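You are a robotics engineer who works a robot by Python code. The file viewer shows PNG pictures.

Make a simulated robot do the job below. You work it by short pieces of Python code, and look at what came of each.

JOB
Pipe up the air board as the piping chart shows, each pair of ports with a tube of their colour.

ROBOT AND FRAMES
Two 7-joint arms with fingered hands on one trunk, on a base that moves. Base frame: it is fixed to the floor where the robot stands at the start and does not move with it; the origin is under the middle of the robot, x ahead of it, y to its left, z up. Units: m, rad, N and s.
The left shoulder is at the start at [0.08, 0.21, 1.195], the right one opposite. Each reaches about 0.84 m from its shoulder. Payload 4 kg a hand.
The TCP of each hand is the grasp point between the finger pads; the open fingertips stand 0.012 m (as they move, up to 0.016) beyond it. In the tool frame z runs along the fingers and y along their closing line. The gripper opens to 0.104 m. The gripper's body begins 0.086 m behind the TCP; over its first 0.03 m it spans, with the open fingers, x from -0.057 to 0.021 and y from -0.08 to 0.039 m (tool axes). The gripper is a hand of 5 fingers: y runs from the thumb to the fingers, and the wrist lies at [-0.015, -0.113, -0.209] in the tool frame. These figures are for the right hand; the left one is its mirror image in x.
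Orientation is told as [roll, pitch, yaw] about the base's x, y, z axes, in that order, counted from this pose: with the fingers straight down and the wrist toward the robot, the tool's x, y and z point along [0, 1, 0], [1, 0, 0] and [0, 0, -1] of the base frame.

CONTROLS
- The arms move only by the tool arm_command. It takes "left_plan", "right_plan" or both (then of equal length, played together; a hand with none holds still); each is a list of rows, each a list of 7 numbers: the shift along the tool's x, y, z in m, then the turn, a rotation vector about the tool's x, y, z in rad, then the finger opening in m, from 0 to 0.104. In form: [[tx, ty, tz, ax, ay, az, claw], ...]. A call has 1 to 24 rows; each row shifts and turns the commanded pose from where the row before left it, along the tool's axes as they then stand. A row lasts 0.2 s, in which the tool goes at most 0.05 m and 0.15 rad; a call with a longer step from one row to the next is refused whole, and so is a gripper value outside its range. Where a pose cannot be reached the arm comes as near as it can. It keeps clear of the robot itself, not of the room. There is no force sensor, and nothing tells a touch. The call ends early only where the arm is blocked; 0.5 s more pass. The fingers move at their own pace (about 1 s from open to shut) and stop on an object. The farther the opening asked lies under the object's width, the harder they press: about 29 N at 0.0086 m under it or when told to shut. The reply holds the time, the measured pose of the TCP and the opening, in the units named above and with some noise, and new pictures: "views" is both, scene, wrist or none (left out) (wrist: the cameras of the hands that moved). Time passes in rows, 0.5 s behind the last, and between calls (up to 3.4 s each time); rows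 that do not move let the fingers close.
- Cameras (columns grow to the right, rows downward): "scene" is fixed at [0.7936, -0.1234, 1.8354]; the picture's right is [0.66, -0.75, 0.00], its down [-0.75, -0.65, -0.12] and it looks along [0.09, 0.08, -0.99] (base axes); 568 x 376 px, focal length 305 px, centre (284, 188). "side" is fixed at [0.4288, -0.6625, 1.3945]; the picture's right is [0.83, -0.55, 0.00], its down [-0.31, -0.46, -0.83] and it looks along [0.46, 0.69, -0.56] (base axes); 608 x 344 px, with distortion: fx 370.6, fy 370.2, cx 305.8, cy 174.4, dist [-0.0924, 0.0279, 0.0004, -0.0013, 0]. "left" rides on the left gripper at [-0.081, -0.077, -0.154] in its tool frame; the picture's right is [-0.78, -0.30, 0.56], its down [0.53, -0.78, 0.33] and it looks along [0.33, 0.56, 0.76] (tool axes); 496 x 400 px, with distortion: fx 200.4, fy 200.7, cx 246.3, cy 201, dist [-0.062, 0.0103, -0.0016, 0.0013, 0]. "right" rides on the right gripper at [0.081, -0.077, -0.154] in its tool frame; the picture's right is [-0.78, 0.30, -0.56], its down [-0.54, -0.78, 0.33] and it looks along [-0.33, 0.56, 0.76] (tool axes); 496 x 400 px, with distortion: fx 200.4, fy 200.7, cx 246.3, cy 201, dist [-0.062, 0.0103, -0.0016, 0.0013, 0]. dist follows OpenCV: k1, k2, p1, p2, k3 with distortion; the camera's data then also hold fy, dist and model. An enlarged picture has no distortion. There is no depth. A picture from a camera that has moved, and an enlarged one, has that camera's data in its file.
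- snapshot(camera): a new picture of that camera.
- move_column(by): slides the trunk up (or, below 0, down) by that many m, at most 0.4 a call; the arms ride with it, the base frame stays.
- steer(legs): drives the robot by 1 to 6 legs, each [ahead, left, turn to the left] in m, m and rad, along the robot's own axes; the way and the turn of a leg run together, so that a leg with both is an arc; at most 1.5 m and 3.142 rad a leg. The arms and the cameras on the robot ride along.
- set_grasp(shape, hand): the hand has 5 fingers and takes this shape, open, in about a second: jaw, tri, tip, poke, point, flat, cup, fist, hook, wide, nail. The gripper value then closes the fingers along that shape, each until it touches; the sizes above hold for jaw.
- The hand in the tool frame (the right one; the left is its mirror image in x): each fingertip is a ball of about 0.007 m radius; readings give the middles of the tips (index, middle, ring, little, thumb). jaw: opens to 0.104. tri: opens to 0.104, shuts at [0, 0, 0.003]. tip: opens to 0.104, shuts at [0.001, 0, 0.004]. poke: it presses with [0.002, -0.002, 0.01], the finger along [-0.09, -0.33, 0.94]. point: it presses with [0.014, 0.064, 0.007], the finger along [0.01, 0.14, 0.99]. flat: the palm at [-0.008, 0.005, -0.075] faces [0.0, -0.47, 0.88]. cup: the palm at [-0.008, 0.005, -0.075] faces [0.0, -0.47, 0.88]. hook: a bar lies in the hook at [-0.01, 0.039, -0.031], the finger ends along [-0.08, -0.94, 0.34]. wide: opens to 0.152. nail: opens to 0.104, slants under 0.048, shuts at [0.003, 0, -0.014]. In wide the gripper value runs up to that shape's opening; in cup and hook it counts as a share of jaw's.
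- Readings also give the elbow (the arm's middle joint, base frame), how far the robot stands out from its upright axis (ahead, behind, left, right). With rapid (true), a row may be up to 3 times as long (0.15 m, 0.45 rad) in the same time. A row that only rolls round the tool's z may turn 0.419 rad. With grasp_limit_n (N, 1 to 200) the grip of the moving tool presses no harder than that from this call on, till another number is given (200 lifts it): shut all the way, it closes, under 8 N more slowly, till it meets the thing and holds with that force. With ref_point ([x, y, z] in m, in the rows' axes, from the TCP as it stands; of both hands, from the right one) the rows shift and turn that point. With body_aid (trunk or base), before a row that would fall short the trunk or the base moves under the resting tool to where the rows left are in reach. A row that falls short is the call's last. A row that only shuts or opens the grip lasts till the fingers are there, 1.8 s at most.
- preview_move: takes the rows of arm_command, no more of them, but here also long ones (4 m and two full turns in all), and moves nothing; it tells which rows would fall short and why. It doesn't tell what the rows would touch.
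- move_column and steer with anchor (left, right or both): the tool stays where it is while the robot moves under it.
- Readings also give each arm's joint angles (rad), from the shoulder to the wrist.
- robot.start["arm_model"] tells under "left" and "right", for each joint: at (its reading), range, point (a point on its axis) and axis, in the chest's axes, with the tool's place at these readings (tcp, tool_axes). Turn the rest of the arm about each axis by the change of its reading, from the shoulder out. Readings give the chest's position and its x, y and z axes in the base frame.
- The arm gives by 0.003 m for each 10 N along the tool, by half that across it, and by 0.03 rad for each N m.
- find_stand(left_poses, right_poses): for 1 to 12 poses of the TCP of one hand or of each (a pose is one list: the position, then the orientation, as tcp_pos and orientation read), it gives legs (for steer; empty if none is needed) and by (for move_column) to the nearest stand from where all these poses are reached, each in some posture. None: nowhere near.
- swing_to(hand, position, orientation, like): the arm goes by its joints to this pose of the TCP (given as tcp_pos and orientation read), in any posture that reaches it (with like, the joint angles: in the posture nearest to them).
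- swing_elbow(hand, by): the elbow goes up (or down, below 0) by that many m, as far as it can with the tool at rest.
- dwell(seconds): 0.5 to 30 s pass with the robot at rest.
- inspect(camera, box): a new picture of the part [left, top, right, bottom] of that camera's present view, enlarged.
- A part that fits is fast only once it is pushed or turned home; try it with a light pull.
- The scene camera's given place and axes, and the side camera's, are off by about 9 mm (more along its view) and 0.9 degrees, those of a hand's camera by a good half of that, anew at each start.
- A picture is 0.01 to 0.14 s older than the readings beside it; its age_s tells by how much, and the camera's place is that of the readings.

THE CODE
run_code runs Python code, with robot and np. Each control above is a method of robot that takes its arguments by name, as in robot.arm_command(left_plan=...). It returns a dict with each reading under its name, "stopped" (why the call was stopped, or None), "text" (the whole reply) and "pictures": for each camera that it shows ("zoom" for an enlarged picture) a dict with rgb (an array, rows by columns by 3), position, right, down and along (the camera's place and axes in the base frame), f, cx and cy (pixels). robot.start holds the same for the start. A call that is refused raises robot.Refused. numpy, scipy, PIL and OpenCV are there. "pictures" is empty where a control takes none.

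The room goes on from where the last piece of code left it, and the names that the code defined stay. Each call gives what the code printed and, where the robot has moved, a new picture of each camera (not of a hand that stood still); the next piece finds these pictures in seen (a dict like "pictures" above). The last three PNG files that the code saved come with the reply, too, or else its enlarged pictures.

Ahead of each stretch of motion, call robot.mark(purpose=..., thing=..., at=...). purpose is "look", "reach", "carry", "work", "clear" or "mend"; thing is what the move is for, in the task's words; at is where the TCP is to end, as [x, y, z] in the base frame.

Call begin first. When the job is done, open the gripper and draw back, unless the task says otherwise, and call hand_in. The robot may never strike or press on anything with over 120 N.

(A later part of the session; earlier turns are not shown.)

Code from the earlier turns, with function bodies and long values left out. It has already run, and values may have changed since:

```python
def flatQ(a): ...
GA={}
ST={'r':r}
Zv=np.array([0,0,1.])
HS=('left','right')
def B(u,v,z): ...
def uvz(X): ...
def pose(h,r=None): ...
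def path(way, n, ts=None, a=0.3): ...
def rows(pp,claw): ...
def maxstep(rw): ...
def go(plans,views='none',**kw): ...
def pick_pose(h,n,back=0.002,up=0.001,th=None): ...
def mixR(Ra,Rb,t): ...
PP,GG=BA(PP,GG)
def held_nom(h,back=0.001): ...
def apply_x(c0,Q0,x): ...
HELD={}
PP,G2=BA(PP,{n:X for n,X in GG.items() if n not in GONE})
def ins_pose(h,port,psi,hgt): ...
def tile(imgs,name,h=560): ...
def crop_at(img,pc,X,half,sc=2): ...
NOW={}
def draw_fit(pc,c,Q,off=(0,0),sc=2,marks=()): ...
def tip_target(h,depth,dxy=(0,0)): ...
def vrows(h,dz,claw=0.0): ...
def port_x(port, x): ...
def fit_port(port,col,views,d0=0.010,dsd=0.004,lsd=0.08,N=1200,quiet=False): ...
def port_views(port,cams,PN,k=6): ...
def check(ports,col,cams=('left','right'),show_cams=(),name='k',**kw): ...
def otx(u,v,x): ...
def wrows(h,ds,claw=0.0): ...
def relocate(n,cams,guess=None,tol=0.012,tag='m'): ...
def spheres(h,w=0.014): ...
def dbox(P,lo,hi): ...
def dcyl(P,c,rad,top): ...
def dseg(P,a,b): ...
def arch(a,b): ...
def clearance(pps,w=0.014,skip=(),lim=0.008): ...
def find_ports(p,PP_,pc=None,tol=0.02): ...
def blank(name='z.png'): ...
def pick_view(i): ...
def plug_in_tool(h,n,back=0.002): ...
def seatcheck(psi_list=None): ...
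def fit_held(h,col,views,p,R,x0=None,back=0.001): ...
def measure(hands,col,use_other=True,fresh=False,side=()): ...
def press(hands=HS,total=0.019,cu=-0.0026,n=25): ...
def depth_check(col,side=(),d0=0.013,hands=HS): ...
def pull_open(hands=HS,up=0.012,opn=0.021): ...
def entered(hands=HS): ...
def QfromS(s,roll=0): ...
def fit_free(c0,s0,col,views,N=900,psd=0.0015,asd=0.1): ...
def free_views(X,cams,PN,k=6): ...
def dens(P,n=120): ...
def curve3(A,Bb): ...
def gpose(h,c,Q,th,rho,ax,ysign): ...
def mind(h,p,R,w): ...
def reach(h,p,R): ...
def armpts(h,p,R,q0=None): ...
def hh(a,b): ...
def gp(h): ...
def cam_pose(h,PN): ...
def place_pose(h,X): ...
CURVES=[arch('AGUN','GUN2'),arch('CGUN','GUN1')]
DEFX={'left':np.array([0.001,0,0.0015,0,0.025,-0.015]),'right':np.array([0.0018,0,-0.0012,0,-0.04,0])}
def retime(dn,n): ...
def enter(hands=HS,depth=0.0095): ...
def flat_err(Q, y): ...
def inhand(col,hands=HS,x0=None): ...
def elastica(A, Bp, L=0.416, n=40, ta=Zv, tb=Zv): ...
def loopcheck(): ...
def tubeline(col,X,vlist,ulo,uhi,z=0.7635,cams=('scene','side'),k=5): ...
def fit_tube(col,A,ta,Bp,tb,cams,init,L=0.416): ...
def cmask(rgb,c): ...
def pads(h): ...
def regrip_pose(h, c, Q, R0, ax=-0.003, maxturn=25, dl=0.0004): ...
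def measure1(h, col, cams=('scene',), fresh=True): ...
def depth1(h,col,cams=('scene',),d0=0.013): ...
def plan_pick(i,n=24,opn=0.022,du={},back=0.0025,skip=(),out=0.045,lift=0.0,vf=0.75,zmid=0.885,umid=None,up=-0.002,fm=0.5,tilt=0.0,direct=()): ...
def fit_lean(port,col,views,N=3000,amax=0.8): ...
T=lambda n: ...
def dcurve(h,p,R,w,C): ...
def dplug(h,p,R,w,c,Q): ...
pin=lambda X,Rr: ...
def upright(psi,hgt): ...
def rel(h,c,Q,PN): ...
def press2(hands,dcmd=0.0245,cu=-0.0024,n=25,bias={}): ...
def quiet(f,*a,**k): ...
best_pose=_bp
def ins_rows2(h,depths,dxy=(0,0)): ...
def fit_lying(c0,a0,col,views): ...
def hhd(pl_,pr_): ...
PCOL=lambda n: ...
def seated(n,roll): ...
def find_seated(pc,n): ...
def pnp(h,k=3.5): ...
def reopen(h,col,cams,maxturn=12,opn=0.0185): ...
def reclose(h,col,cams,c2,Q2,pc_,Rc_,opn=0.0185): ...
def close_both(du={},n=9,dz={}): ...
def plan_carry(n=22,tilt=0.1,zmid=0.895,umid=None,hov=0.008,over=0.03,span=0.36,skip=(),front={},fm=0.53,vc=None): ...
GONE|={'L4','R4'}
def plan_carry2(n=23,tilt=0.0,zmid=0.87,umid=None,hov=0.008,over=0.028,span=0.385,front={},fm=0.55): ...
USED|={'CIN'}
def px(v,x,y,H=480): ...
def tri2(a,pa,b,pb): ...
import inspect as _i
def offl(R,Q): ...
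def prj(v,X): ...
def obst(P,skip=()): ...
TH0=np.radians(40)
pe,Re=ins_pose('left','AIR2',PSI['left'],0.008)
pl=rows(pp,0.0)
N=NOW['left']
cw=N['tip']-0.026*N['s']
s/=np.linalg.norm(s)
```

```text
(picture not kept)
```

```python
robot.mark(purpose='work',thing='light pull on the blue plug in AIR 2',at=(pose('left')[0]+0.005*Zv).tolist())
pull_open(('left',),up=0.012)
depth1('left','b',('side','scene'))
TH=TH0
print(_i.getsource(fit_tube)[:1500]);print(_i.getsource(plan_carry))
```

```text
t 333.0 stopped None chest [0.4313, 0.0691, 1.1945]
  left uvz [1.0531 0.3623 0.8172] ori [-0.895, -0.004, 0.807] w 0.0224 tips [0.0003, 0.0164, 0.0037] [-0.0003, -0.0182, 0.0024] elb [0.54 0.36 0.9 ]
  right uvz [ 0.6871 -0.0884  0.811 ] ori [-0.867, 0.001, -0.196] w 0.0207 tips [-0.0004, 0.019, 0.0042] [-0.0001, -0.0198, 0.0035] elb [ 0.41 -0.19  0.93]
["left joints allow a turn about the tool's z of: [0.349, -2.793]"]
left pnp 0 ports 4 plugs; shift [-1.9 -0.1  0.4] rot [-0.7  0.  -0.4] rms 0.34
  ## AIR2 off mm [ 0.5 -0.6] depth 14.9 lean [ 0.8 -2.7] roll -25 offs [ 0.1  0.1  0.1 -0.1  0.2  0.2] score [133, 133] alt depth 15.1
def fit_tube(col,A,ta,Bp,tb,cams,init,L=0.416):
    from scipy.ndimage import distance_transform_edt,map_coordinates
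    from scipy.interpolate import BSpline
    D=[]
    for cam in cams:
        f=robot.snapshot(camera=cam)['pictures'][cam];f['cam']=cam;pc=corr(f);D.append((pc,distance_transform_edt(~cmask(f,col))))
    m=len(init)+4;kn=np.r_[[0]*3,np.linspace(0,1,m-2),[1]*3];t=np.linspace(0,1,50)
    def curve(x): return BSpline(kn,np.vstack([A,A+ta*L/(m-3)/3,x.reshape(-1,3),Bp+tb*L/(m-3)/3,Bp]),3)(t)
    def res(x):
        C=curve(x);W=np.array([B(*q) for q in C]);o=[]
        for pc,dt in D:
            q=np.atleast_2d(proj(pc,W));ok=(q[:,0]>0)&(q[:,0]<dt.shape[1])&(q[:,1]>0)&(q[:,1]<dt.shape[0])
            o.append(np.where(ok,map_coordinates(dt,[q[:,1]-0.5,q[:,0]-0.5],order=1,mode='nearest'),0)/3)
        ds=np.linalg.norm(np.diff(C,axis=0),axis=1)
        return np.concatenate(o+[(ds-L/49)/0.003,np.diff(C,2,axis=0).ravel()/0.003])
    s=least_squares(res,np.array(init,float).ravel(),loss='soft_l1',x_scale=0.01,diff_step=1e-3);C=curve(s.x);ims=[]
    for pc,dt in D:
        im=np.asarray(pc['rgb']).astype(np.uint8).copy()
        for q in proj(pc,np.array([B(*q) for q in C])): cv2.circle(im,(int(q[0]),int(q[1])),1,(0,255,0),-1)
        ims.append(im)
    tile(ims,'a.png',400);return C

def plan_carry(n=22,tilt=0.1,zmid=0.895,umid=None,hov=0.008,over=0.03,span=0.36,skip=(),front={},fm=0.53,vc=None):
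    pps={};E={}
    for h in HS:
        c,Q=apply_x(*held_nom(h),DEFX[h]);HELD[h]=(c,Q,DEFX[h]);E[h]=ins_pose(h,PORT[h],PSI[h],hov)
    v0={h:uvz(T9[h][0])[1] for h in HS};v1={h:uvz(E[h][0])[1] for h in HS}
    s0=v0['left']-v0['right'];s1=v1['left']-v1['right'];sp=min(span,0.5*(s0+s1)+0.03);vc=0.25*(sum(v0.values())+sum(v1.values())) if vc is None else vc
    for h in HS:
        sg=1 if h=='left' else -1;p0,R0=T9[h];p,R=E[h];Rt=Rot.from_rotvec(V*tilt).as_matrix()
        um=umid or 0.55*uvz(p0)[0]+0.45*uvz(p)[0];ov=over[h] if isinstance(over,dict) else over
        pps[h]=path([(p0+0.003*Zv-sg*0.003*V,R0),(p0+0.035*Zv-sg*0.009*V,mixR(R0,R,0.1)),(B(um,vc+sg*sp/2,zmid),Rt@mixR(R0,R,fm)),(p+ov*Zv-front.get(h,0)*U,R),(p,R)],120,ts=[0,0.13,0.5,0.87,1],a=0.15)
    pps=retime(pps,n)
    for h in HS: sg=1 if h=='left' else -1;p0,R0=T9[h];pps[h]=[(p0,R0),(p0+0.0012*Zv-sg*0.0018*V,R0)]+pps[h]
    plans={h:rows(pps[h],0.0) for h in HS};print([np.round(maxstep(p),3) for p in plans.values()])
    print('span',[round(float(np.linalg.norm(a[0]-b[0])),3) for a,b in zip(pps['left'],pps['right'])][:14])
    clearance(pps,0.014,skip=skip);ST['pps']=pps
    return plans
at 333 s; pictures: scene, left, side, d_left.png, z.png
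```

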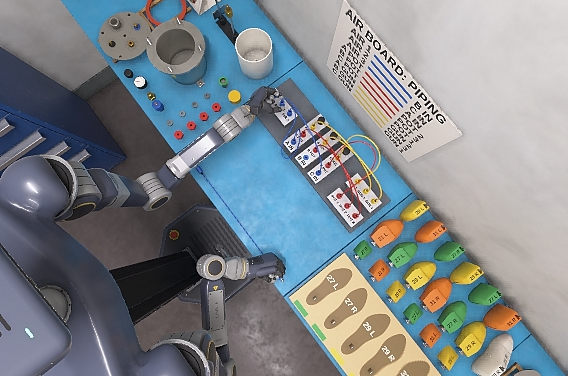

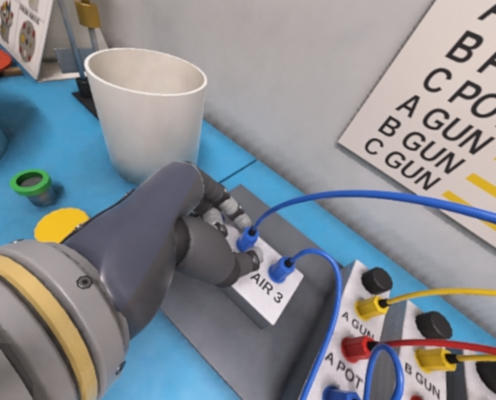

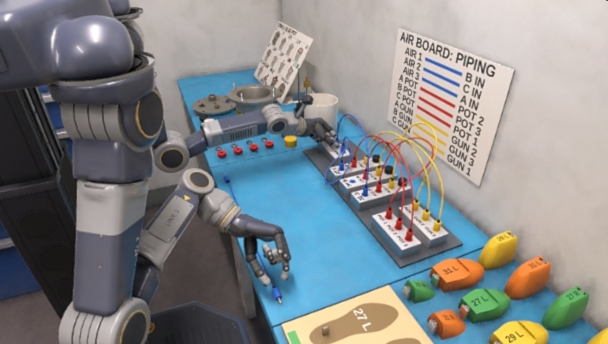

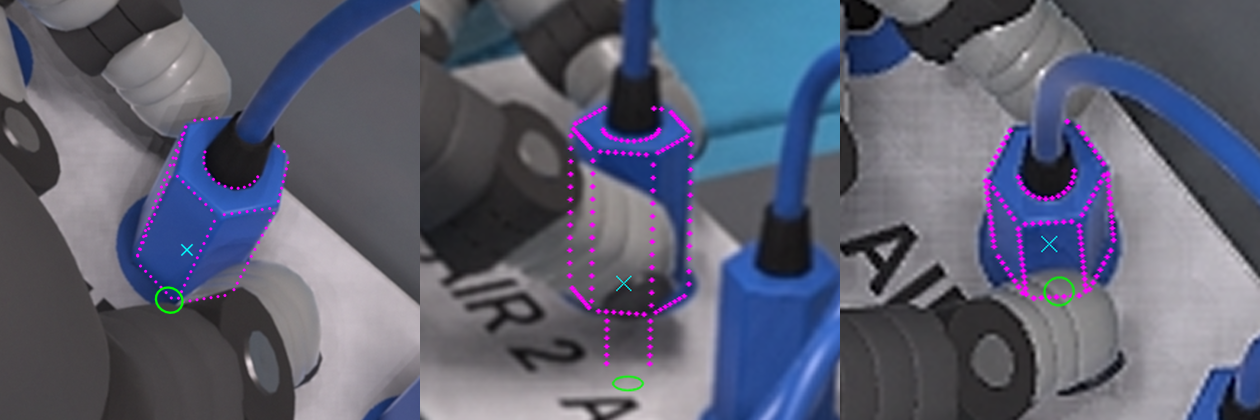

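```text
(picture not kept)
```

```python
USED|={'AIR2'}
A=uvz(PP['AIR2'])+[0,0,0.031];Bp=uvz(PP['CIN'])+[0,0,0.031]
CB2=fit_tube('b',A,np.array([0,0,1.]),Bp,np.array([0,0,1.]),('scene','side','left'),[(1.07,0.33,0.92),(1.08,0.23,0.96),(1.04,0.13,0.93)])
print(CB2[::5].round(3));CURVES.append(CB2)
for h,port,psis in (('left','AIR1',(30,40,50,60,70)),('right','BIN',(30,40,50,60,70,80))):
    c,Q=apply_x(*held_nom(h),DEFX[h]);HELD[h]=(c,Q,DEFX[h])
    for psi in psis:
        print(h,psi,[mind(h,*ins_pose(h,port,np.radians(psi),hg),0.02) for hg in (0.008,-0.015)],reach(h,*ins_pose(h,port,np.radians(psi),0)))
```

```text
[[1.053 0.362 0.831]
 [1.052 0.354 0.874]
 [1.048 0.334 0.913]
 [1.043 0.306 0.938]
 [1.038 0.273 0.95 ]
 [1.033 0.234 0.952]
 [1.029 0.191 0.949]
 [1.023 0.15  0.935]
 [1.014 0.119 0.906]
 [1.005 0.101 0.866]]
left 30 [((0.0173, 'cup', 'lmcp'), (0.029, 'tube7', 'tt')), ((0.0058, 'blkAIR', 'tt'), (0.0321, 'tube7', 'tt'))] (0.0002, 1.1)
left 40 [((0.0226, 'AIR2', 'tt'), (0.0262, 'tube7', 'tt')), ((0.0058, 'blkAIR', 'tt'), (0.0295, 'tube7', 'tt'))] (0.0001, 1.18)
left 50 [((0.0201, 'AIR2', 'tt'), (0.0234, 'tube7', 'tt')), ((0.0058, 'blkAIR', 'tt'), (0.027, 'tube7', 'tt'))] (0.0001, 1.18)
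left 60 [((0.0179, 'AIR2', 'tt'), (0.0208, 'tube7', 'tt')), ((0.0058, 'blkAIR', 'tt'), (0.0247, 'tube7', 'tt'))] (0.0, 1.17)
left 70 [((0.0159, 'AIR2', 'tt'), (0.0186, 'tube7', 'tt')), ((0.0058, 'blkAIR', 'tt'), (0.0225, 'tube7', 'tip'))] (0.0, 1.08)
right 30 [((0.0111, 'CIN', 'rpip'), (-0.0035, 'tube7', 'mpp')), ((0.0005, 'CIN', 'rpip'), (-0.0028, 'tube7', 'mmcp'))] (0.0001, 1.14)
right 40 [((0.016, 'CIN', 'rpip'), (0.0031, 'tube7', 'mpp')), ((0.0063, 'blkB', 'tt'), (0.0048, 'tube7', 'mpp'))] (0.0001, 1.11)
right 50 [((0.0216, 'BPOT', 'it'), (0.012, 'tube7', 'mpp')), ((0.0063, 'blkB', 'tt'), (0.0122, 'tube7', 'mpp'))] (0.0001, 1.01)
right 60 [((0.0244, 'BPOT', 'it'), (0.0146, 'tube7', 'ipip')), ((0.0063, 'blkB', 'tt'), (0.0179, 'tube6', 'tt'))] (0.0001, 0.87)
right 70 [((0.0272, 'BPOT', 'it'), (0.0188, 'tube7', 'ipip')), ((0.0063, 'blkB', 'tt'), (0.0164, 'tube6', 'tt'))] (0.0002, 0.72)
right 80 [((0.0293, 'blkB', 'tt'), (0.0243, 'tube7', 'ipip')), ((0.0063, 'blkB', 'tt'), (0.0155, 'tube6', 'tt'))] (0.0002, 0.59)
at 333 s; pictures: a.png
```

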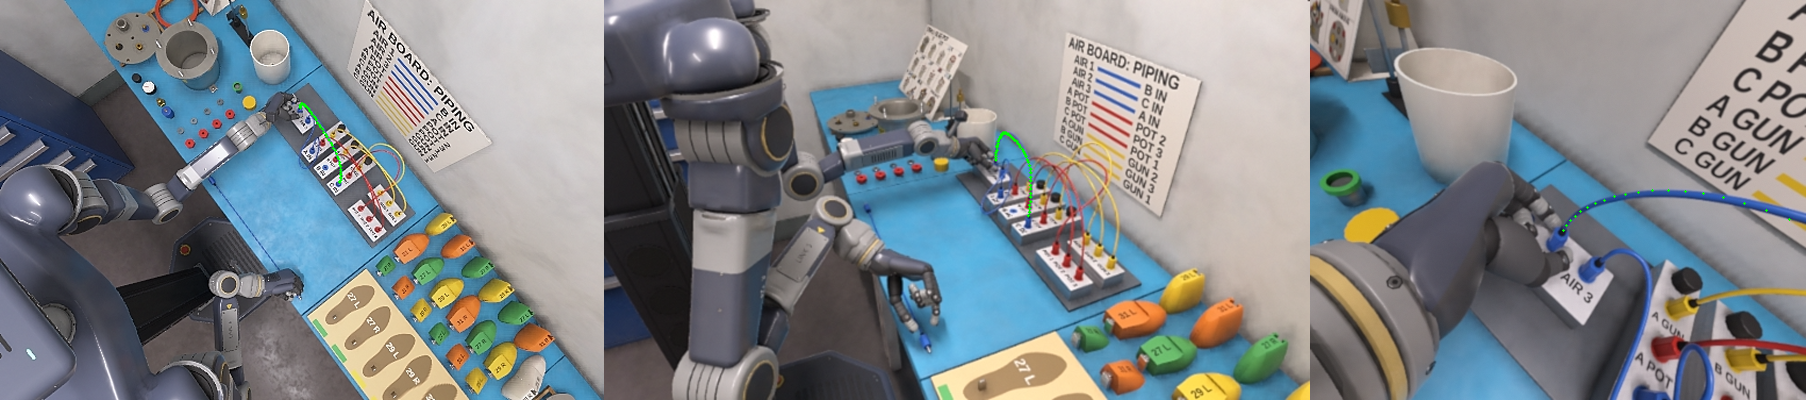

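```python
f=robot.snapshot(camera='scene')['pictures']['scene']
ims=[]
for nme in ('L1','R1'):
    for cam in ('scene','side'):
        vv=free_views(GG[nme],[cam],{})
        if vv: ims.append(crop_at(draw_fit(vv[0],GG[nme],flatQ(GA[nme]),sc=3),vv[0],GG[nme],0.04,3))
tile(ims,'a.png',400);blank('b.png');blank()
n=22;pl0,Rl0=best_pose('left');pr0,Rr0=pose('right')
pL,RL=pick_pose('left','L1',back=0.0025,up=-0.002);pR,RR=pick_pose('right','R1',back=0.0025,up=-0.002)
a=pl0-0.04*Rl0[:,2]+0.004*Zv
pps={'left':path([(pl0,Rl0),(a,Rl0),(B(0.86,0.385,0.875),mixR(Rl0,RL,0.55)),(pL+0.04*Zv,RL),(pL,RL)],120,ts=[0,0.14,0.5,0.85,1],a=0.16),
     'right':path([(pr0,Rr0),(pr0,Rr0),(pR,RR)],120,ts=[0,0.8,1],a=0.16)}
pps=retime(pps,n);T9={'left':(pL,RL),'right':(pR,RR)}
plans={h:rows(pps[h],0.022) for h in HS};print([np.round(maxstep(p),3) for p in plans.values()])
clearance(pps,0.022,skip=('AIR2','L1','R1'))
print(robot.preview_move(left_plan=plans['left'],right_plan=plans['right'])['text'][:300])
```

```text
[array([0.032, 0.143]), array([0.015, 0.002])]
 clear left {'blkAIR': (0.0059, 'lpip', 0), 'table': (0.0046, 'idip', 22)}
 clear right {'table': (0.0046, 'idip', 22)}
 hand-hand 0.038 22
every row is in reach
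left fingertips at the last pose, as now bent (base frame): [[0.76, 0.219, 0.765], [0.733, 0.186, 0.807], [0.731, 0.191, 0.825], [0.73, 0.194, 0.837], [0.725, 0.224, 0.766]]
right fingertips at the last pose, as now bent (base frame): [[0.674, -0.226, 0.765], [0.659, -0.188, 0.
at 333 s; pictures: scene, side, a.png, b.png, z.png
```

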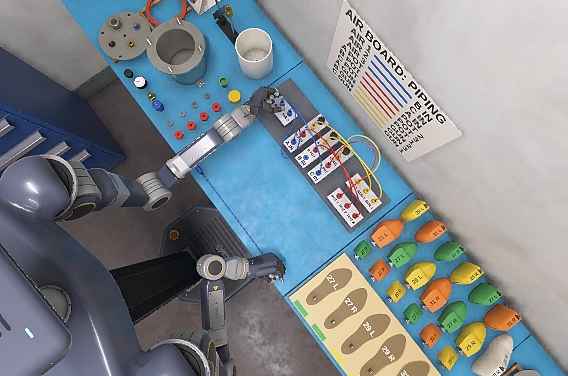

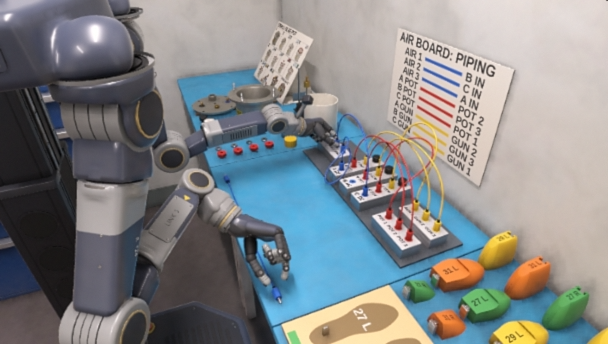

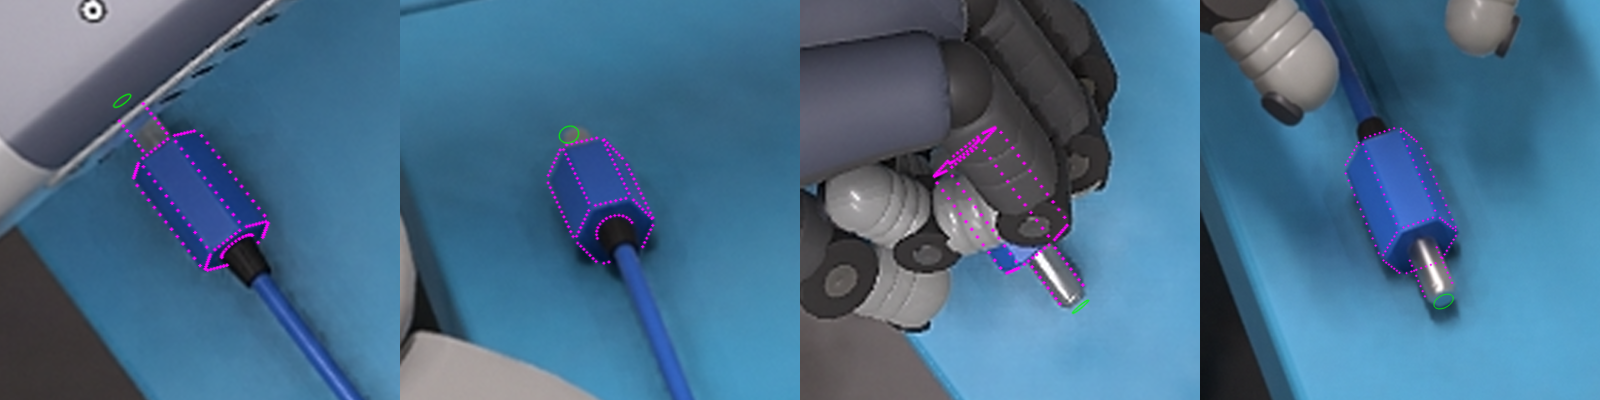

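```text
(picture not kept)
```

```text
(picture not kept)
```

```python
robot.mark(purpose='reach',thing='the last blue tube, by its two plugs',at=pL.tolist())
go(plans,grasp_limit_n=8)
pick_view(1)
dd={h:plug_in_tool(h,h[0].upper()+'1') for h in HS};blank('b.png');blank()
```

```text
t 337.9 stopped None chest [0.4289, 0.0699, 1.1936]
  left uvz [0.6868 0.358  0.77  ] ori [0.874, -0.004, -0.169] w 0.0242 tips [0.0002, 0.0175, 0.0045] [0.0015, -0.0182, 0.0023] elb [0.37 0.42 0.93]
  right uvz [ 0.6857 -0.0895  0.7704] ori [-0.881, -0.006, -0.197] w 0.0208 tips [-0.0004, 0.019, 0.0042] [-0.0014, -0.0186, 0.0033] elb [ 0.41 -0.18  0.94]
["left joints allow a turn about the tool's z of: [1.745, -0.873]", "right joints allow a turn about the tool's z of: [0.873, -1.745]"]
left tips-plug [[17.6, -0.5, -0.2], [-18.1, -2.2, 2.0]]
right tips-plug [[18.7, 0.4, 0.6], [-18.9, 0.6, 1.7]]
left L1 plug - pinch mm (u,v,z) [-0.1  1.3  0. ] cam-based tcp [0.6875 0.3585 0.7678] img shift [ 0.3 -1.9]
right R1 plug - pinch mm (u,v,z) [ 0.3 -3.6  0.3] cam-based tcp [ 0.6864 -0.0872  0.7704] img shift [0.2 0.9]
at 338 s; pictures: scene, right, left, side, a.png, b.png, z.png
```

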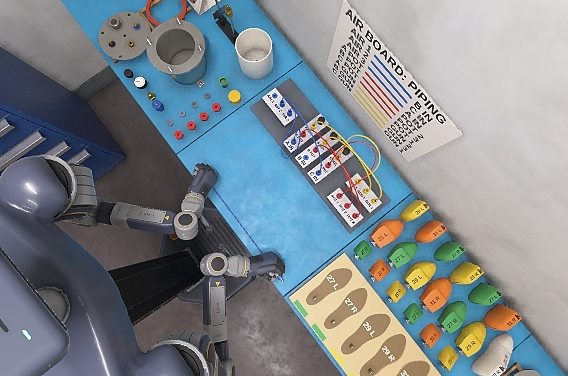

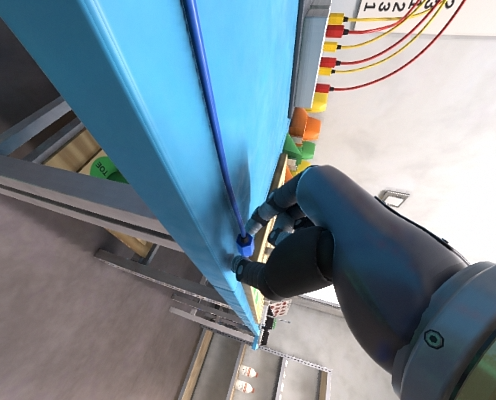

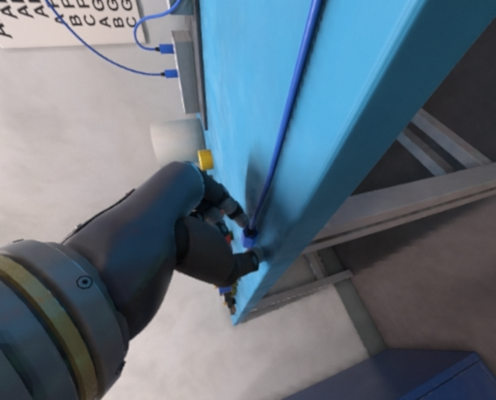

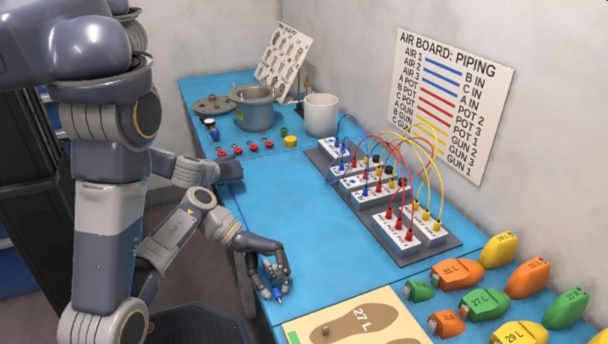

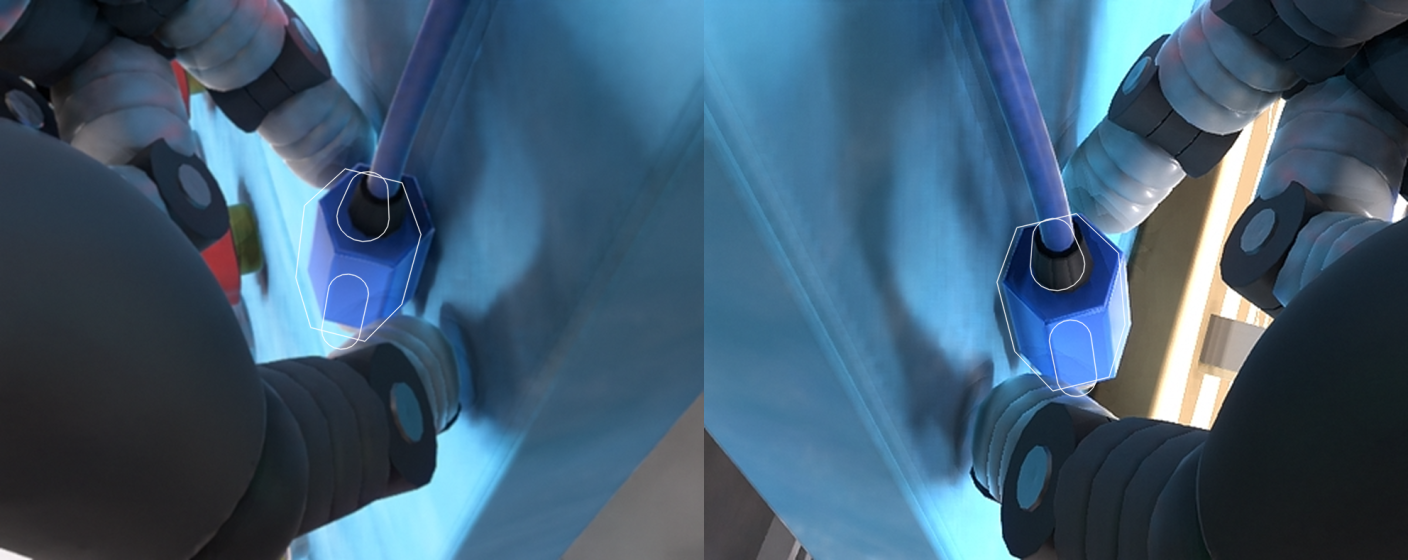

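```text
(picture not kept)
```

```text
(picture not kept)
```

```python
close_both({'left':-0.0001,'right':0.0003},n=9,dz={'left':-0.0008,'right':-0.0005})
inhand('b');[pads(h) for h in HS];GONE|={'L1','R1'}
```

```text
t 339.0 stopped None chest [0.431, 0.0698, 1.1939]
  left uvz [0.6883 0.3569 0.7702] ori [0.875, -0.009, -0.171] w 0.0169 tips [0.0006, 0.0138, 0.0036] [0.0001, -0.0122, 0.0027] elb [0.37 0.42 0.93]
  right uvz [ 0.687  -0.0891  0.7694] ori [-0.879, -0.012, -0.194] w 0.008 tips [0.0006, 0.0135, 0.0052] [-0.0001, -0.0116, 0.0036] elb [ 0.41 -0.18  0.94]
["left joints allow a turn about the tool's z of: [1.745, -0.873]", "right joints allow a turn about the tool's z of: [0.873, -1.745]"]
left shift mm [0.3 1.3 0.3] roll,pitch,yaw deg [ 3.  -0.3 -0.6] offs [] score [43.3, 43.2, 43.0]
right shift mm [ 1.3  1.2 -1.2] roll,pitch,yaw deg [-11.6   5.2  -1. ] offs [] score [36.6, 36.4, 36.3]
left gap 0.026 plug beyond index/thumb (mm) [0.8 1. ] axial [1. 2.]
right gap 0.0252 plug beyond index/thumb (mm) [-0.2  1.3] axial [1.5 2.3]
at 339 s; pictures: scene, right, left, side, a.png, b.png, z.png
```

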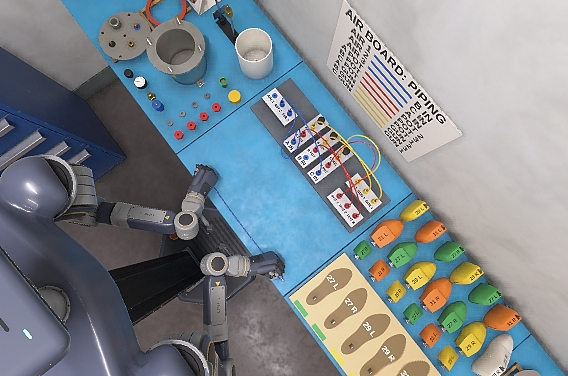

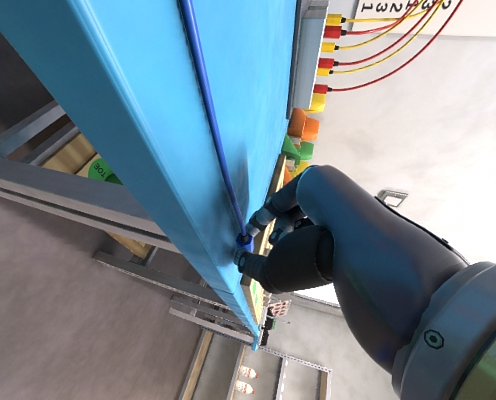

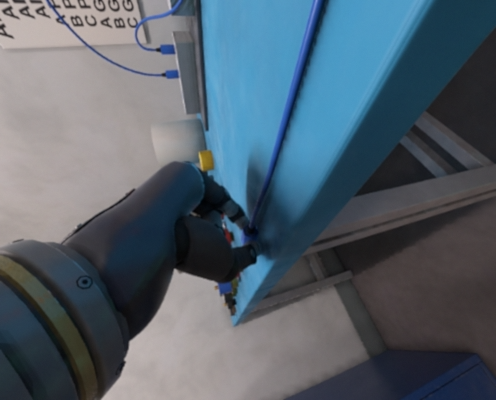

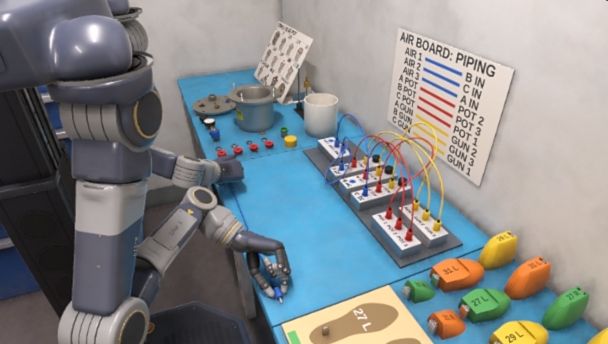

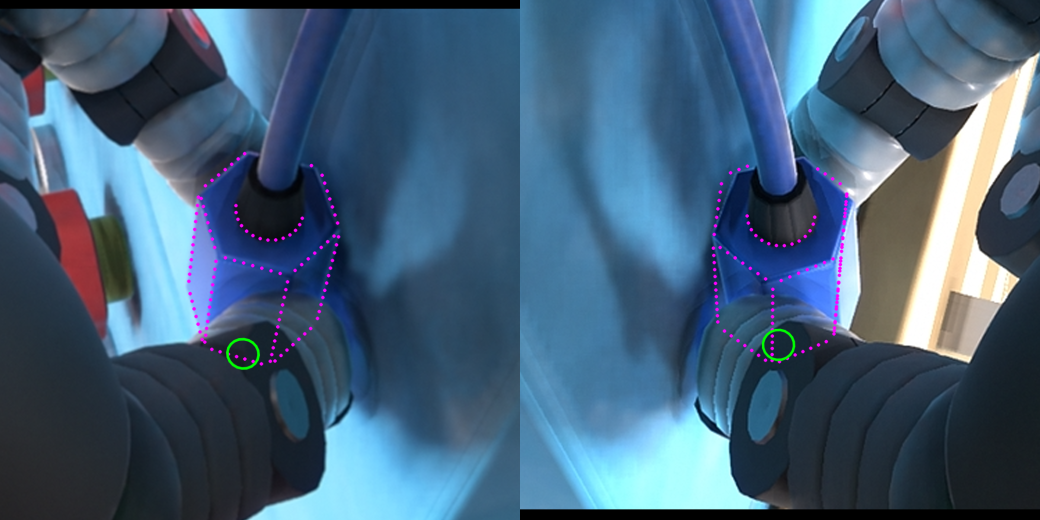

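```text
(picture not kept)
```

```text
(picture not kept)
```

```python
robot.mark(purpose='carry',thing='the last blue tube to AIR 1 and B IN',at=(pL+0.005*Zv).tolist())
def lift_both(steps,n=10):
    pl={}
    for h in HS:
        sg=1 if h=='left' else -1;ds=[(0,-sg*a,b) for a,b in steps];pl[h]=wrows(h,ds,0.0);T9[h]=(T9[h][0]+B(*np.sum(ds,0)),T9[h][1])
    return go(pl,grasp_limit_n=n)
lift_both([(0.0007,0.002),(0.001,0.002),(0.0005,0.0015)],10)
inhand('b');[pads(h) for h in HS]
```

```text
t 340.8 stopped None chest [0.4313, 0.0696, 1.1938]
  left uvz [0.686  0.3556 0.7718] ori [0.872, 0.001, -0.174] w 0.0163 tips [-0.0012, 0.0139, 0.0031] [0.0001, -0.0125, 0.0024] elb [0.37 0.42 0.93]
  right uvz [ 0.6873 -0.0873  0.772 ] ori [-0.881, -0.001, -0.198] w 0.0054 tips [0.0002, 0.011, 0.0049] [-0.0004, -0.0121, 0.0031] elb [ 0.41 -0.18  0.94]
["left joints allow a turn about the tool's z of: [1.745, -0.873]", "right joints allow a turn about the tool's z of: [0.698, -1.745]"]
left shift mm [ 0.4 -0.1  1.4] roll,pitch,yaw deg [-6.9  0.1 -0. ] offs [] score [43.6, 43.3, 43.2]
right shift mm [ 2.4 -0.6 -0.7] roll,pitch,yaw deg [ 6.6 -0.  -0.9] offs [] score [39.8, 39.8, 39.7]
left gap 0.0264 plug beyond index/thumb (mm) [0.9 2.4] axial [2.6 2.3]
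right gap 0.0232 plug beyond index/thumb (mm) [-0.2  1.4] axial [2.6 3.6]
at 341 s; pictures: scene, right, side, a.png, b.png, z.png
```

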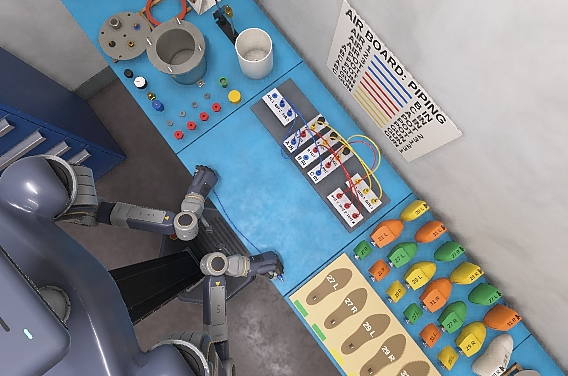

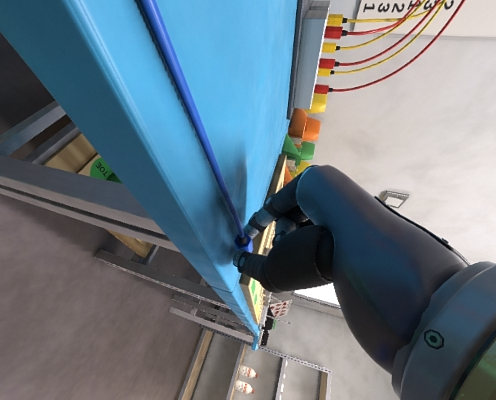

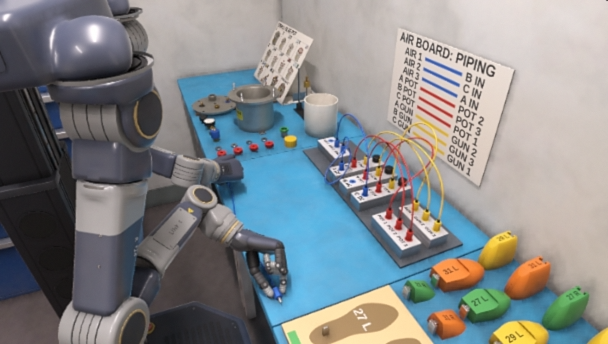

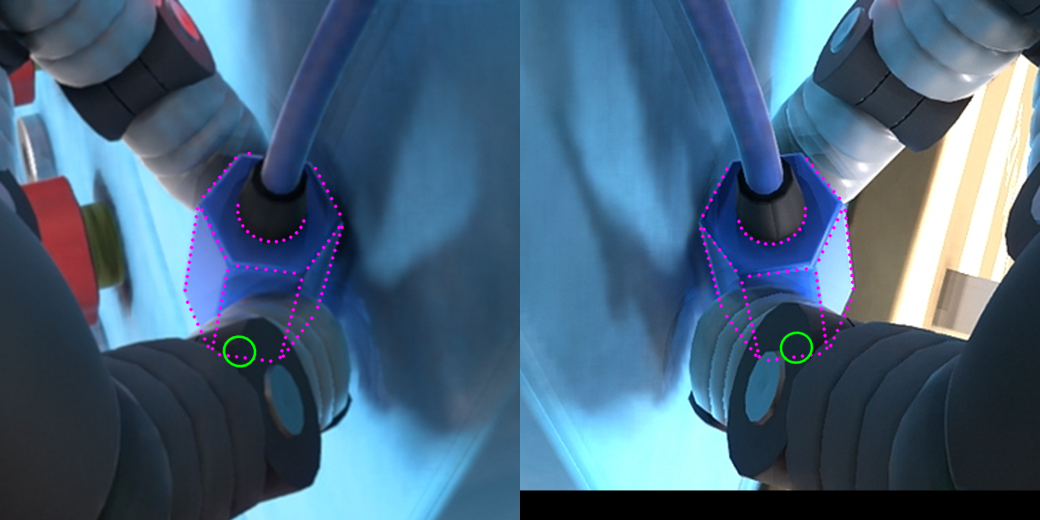

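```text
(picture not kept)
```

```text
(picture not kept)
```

```python
robot.mark(purpose='mend',thing='renew the weak pinch on the blue plug',at=pL.tolist())
ds=[(0.0003,0.0012,-0.0033),(0,0.0003,-0.0003),(0,0,0),(0,0,0)]
go({'left':wrows('left',ds,[0,0.0195,0,0])},grasp_limit_n=10);T9['left']=(T9['left'][0]+B(*np.sum(ds,0)),T9['left'][1])
inhand('b');[pads(h) for h in HS]
```

```text
t 342.3 stopped None chest [0.4311, 0.0694, 1.1938]
  left uvz [0.6864 0.3574 0.7711] ori [0.875, -0.003, -0.172] w 0.0149 tips [-0.0012, 0.0139, 0.0031] [0.0006, -0.0114, 0.0021] elb [0.37 0.43 0.93]
  right uvz [ 0.6873 -0.0874  0.7719] ori [-0.881, -0.001, -0.198] w 0.0054 tips [0.0002, 0.011, 0.0049] [-0.0004, -0.0121, 0.0031] elb [ 0.41 -0.18  0.94]
["left joints allow a turn about the tool's z of: [1.745, -0.873]"]
left shift mm [ 0.2  0.9 -0.5] roll,pitch,yaw deg [-18.1  -0.2   0.3] offs [] score [42.7, 42.7, 42.7]
right shift mm [ 2.4 -0.3 -0.9] roll,pitch,yaw deg [7.  0.8 0. ] offs [] score [39.8, 39.6, 39.5]
left gap 0.0254 plug beyond index/thumb (mm) [-1.  1.] axial [2.5 2.1]
right gap 0.0232 plug beyond index/thumb (mm) [-0.   1.6] axial [2.6 3.6]
at 342 s; pictures: scene, side, a.png, b.png, z.png
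```

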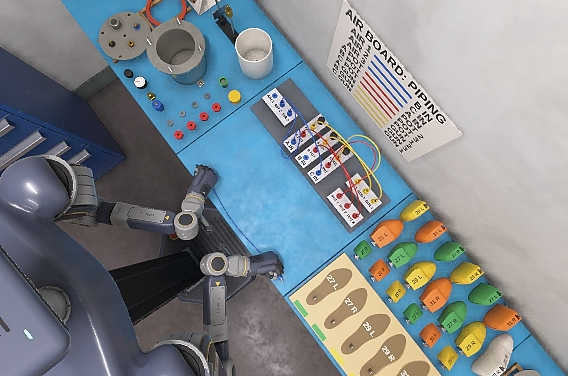

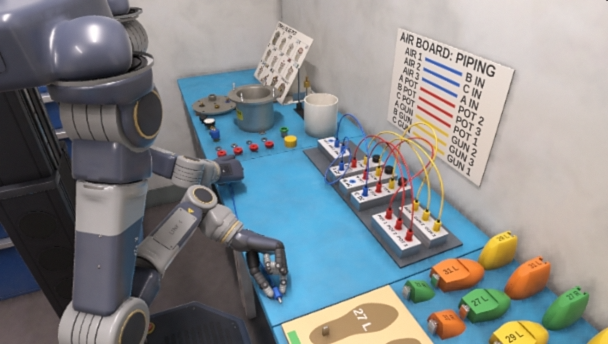

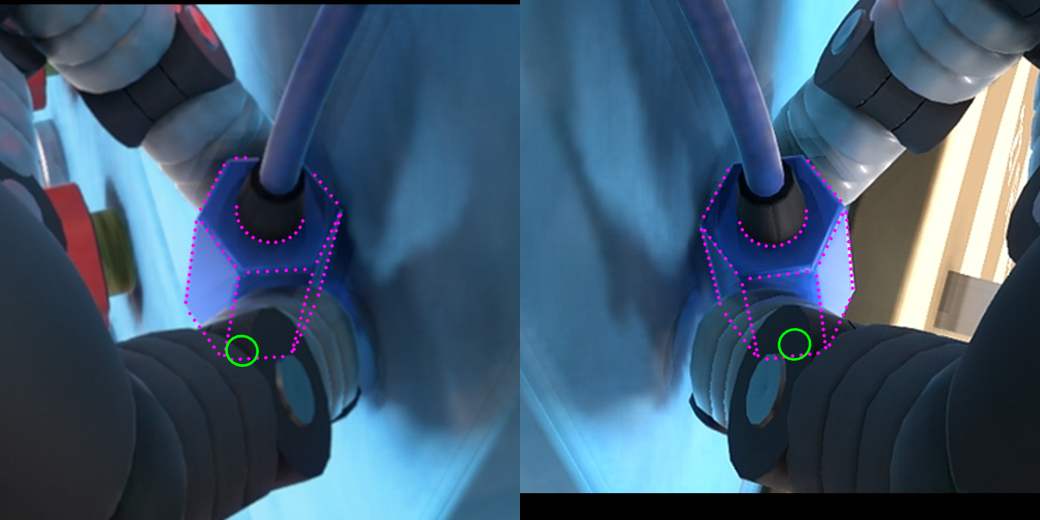

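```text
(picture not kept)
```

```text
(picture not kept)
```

```python
robot.mark(purpose='carry',thing='the last blue tube to AIR 1 and B IN',at=(pL+0.007*Zv).tolist())
ds=[(0,-0.0005,0.002),(0,-0.0008,0.002),(0,-0.0007,0.002)]
go({'left':wrows('left',ds,0.0)},grasp_limit_n=13);T9['left']=(T9['left'][0]+B(*np.sum(ds,0)),T9['left'][1])
inhand('b');[pads(h) for h in HS]
```

```text
t 343.3 stopped None chest [0.4313, 0.0696, 1.1938]
  left uvz [0.6877 0.3545 0.7752] ori [0.87, 0.0, -0.173] w 0.0141 tips [-0.0012, 0.0139, 0.0031] [0.0007, -0.0135, 0.0027] elb [0.37 0.42 0.92]
  right uvz [ 0.6874 -0.0873  0.772 ] ori [-0.881, -0.001, -0.198] w 0.0073 tips [0.0002, 0.011, 0.0049] [-0.0004, -0.0121, 0.0031] elb [ 0.41 -0.18  0.94]
["left joints allow a turn about the tool's z of: [1.571, -0.698]"]
left shift mm [ 1.6  0.8 -0. ] roll,pitch,yaw deg [-21.6   0.6   2.5] offs [] score [43.9, 43.8, 43.7]
right shift mm [ 2.2 -0.1 -1. ] roll,pitch,yaw deg [ 6.3  1.4 -1.3] offs [] score [41.6, 41.4, 39.3]
left gap 0.0275 plug beyond index/thumb (mm) [-0.5  1.2] axial [3.8 2.9]
right gap 0.0232 plug beyond index/thumb (mm) [0.1 1.7] axial [2.4 3.4]
at 343 s; pictures: scene, left, side, a.png, b.png, z.png
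```

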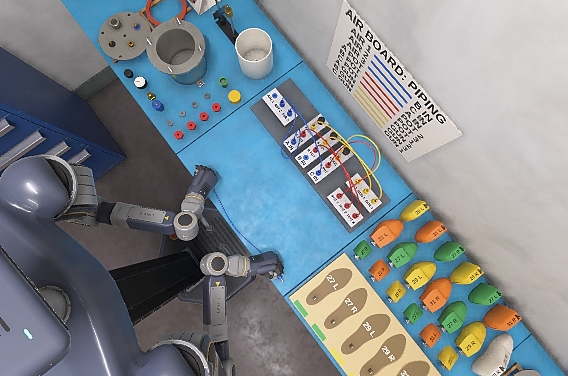

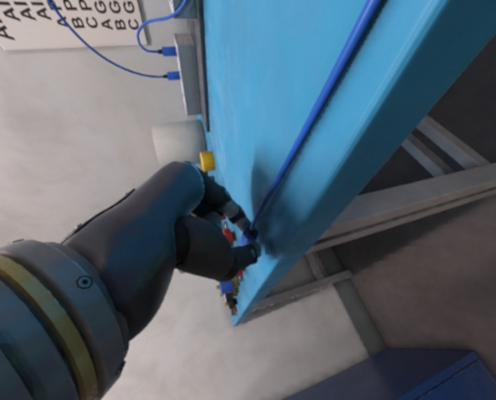

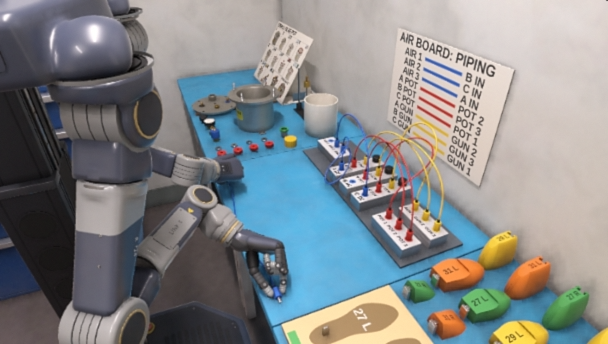

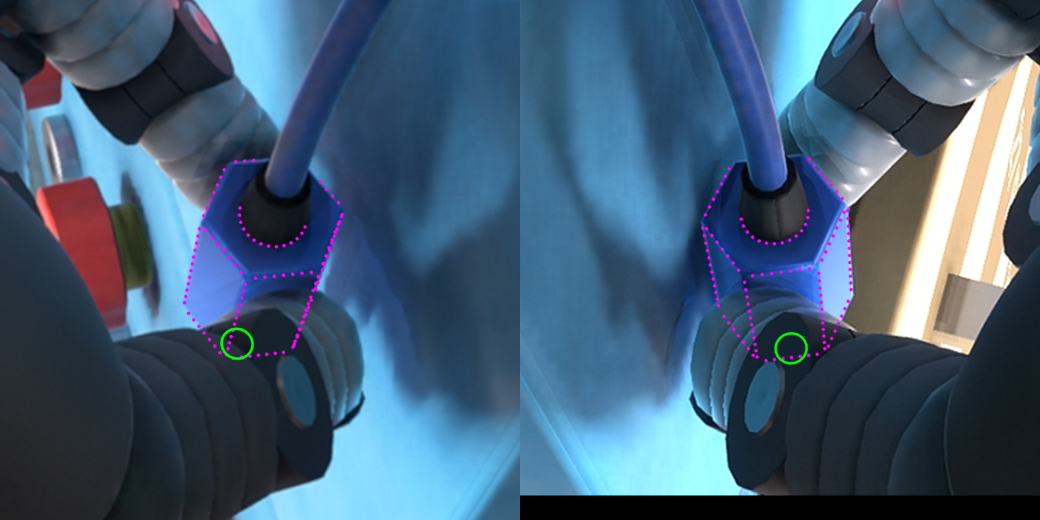

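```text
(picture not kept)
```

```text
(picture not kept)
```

```python
PORT={'left':'AIR1','right':'BIN'};PSI={'left':np.radians(45),'right':np.radians(58)}
DEFX={'left':np.array([0.0018,0.0003,0.0,0,0.01,0.0]),'right':np.array([0.0024,0,-0.0009,0,-0.02,-0.01])}
HK={h:HELD[h] for h in HS}
for fm,um,zm in ((0.55,0.85,0.87),(0.5,0.86,0.87),(0.45,0.86,0.87)):
    plans=plan_carry2(n=24,tilt=0.04,umid=um,zmid=zm,fm=fm,front={'left':0.008,'right':0.01})
    t=robot.preview_move(left_plan=plans['left'],right_plan=plans['right'])['text'];print(fm,um,t[:300].split('\n')[0])
    if t.startswith('every row'): break
```

```text
[array([0.031, 0.121]), array([0.035, 0.128])]
span/angle [(0.441, -1), (0.439, 3), (0.435, 10), (0.43, 19), (0.418, 30), (0.4, 41), (0.376, 51), (0.339, 64), (0.297, 76), (0.264, 86), (0.251, 90), (0.25, 90), (0.25, 90)]
 clear left {}
 clear right {}
 hand-hand 0.032 2
0.55 0.85 every row is in reach
at 343 s; pictures: scene, side
```

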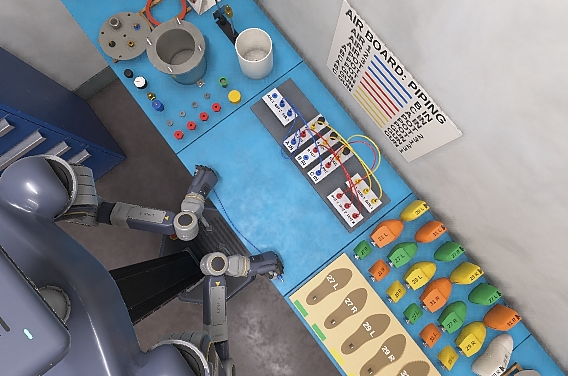

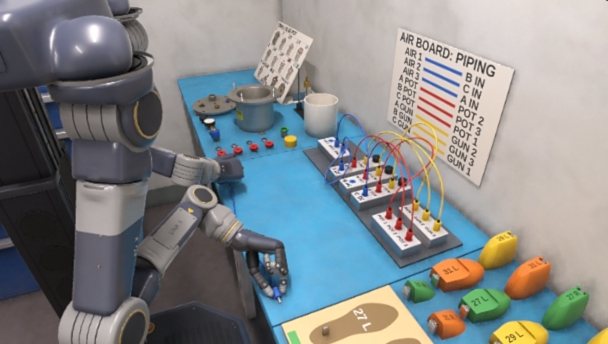

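```python
robot.mark(purpose='carry',thing='the last blue tube to AIR 1 and B IN',at=ST['pps']['left'][-1][0].tolist())
go(plans)
measure1('left','b',cams=('right','side','scene'));measure1('right','b',cams=('left','side','scene'))
```

```text
t 349.2 stopped None chest [0.4335, 0.0685, 1.1948]
  left uvz [1.0521 0.4054 0.8401] ori [-0.71, 0.001, 0.591] w 0.0122 tips [-0.0009, 0.0135, 0.0036] [-0.0001, -0.0122, 0.0031] elb [0.58 0.37 0.91]
  right uvz [1.     0.1612 0.8385] ori [0.718, -0.022, -1.202] w 0.0074 tips [0.0002, 0.011, 0.0049] [-0.0004, -0.0121, 0.0031] elb [0.56 0.03 0.92]
["left joints allow a turn about the tool's z of: [2.269, -2.269]", "right joints allow a turn about the tool's z of: [2.967, -1.047]"]
left pnp 0 ports 4 plugs; shift [-1.4  0.4 -0.3] rot [ 0.3  0.2 -0.4] rms 0.79
right pnp 0 ports 7 plugs; shift [-0.5 -0.5  0.5] rot [ 0.2 -0.1  0.1] rms 0.57
left shift mm [0.6 0.6 0.5] roll,pitch,yaw deg [-17.6   1.2   2.6] offs [-0.  -0.1  0.1  0.1] score [145.6, 145.1, 145.0]
  == left AIR1 tip-port mm (u,v,z) [1.4 1.4 8.8] lean deg [1.4 2.1]
left gap 0.0257 plug beyond index/thumb (mm) [-0.1  0.8] axial [2.2 2.1]
right shift mm [ 2.6  0.3 -1.3] roll,pitch,yaw deg [ 9.1  0.2 -1. ] offs [ 0.3 -0.1  0.1 -0.4] score [105.6, 105.0, 105.0]
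  == right BIN tip-port mm (u,v,z) [ 1.1 -0.6  8.2] lean deg [1.3 0.6]
right gap 0.0232 plug beyond index/thumb (mm) [0.4 2. ] axial [2.8 3.8]
at 349 s; pictures: scene, right, left, side, m_left.png, m_right.png, z.png
```

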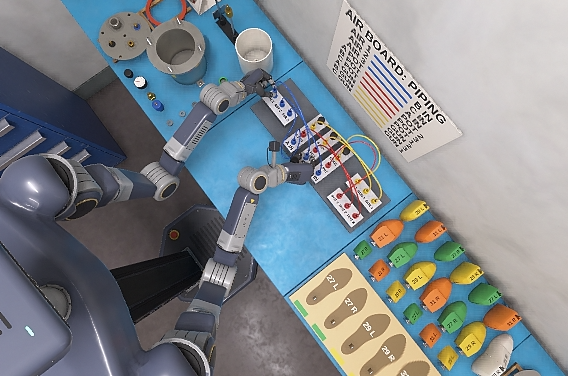

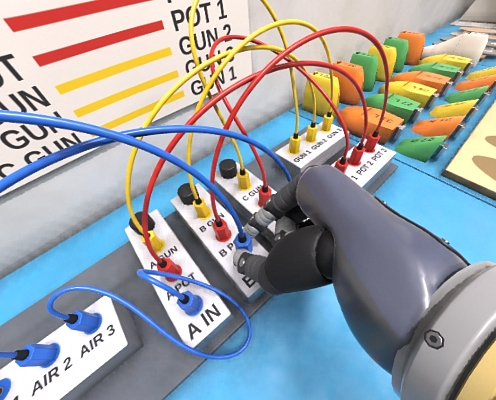

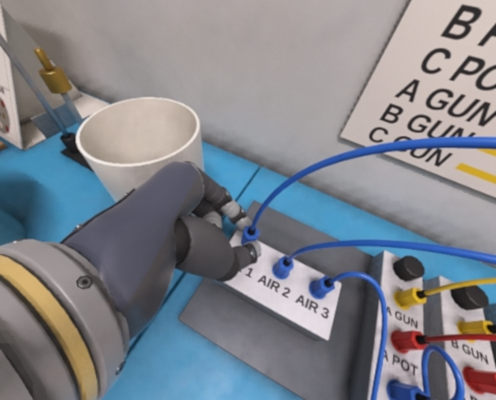

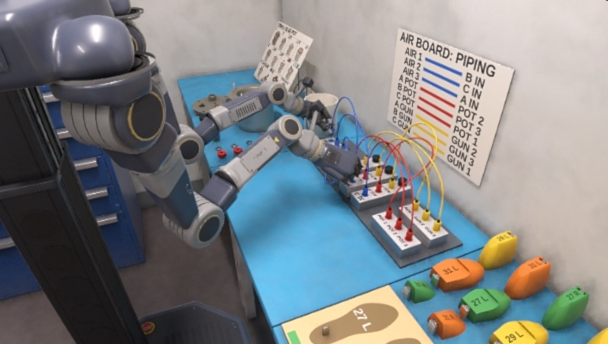

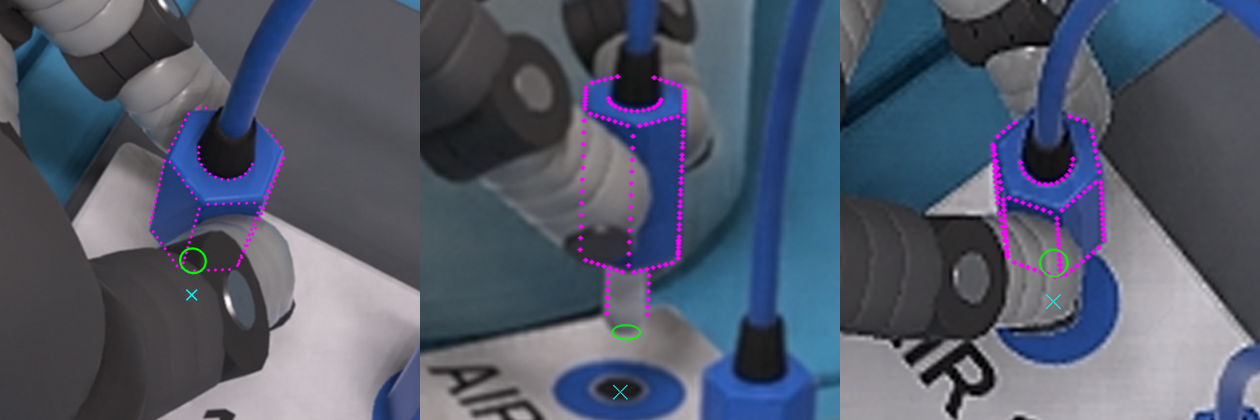

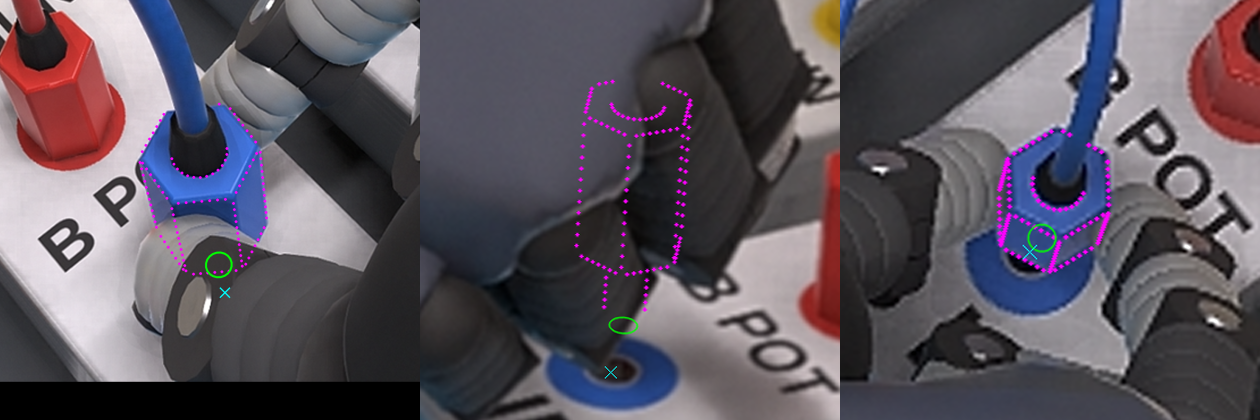

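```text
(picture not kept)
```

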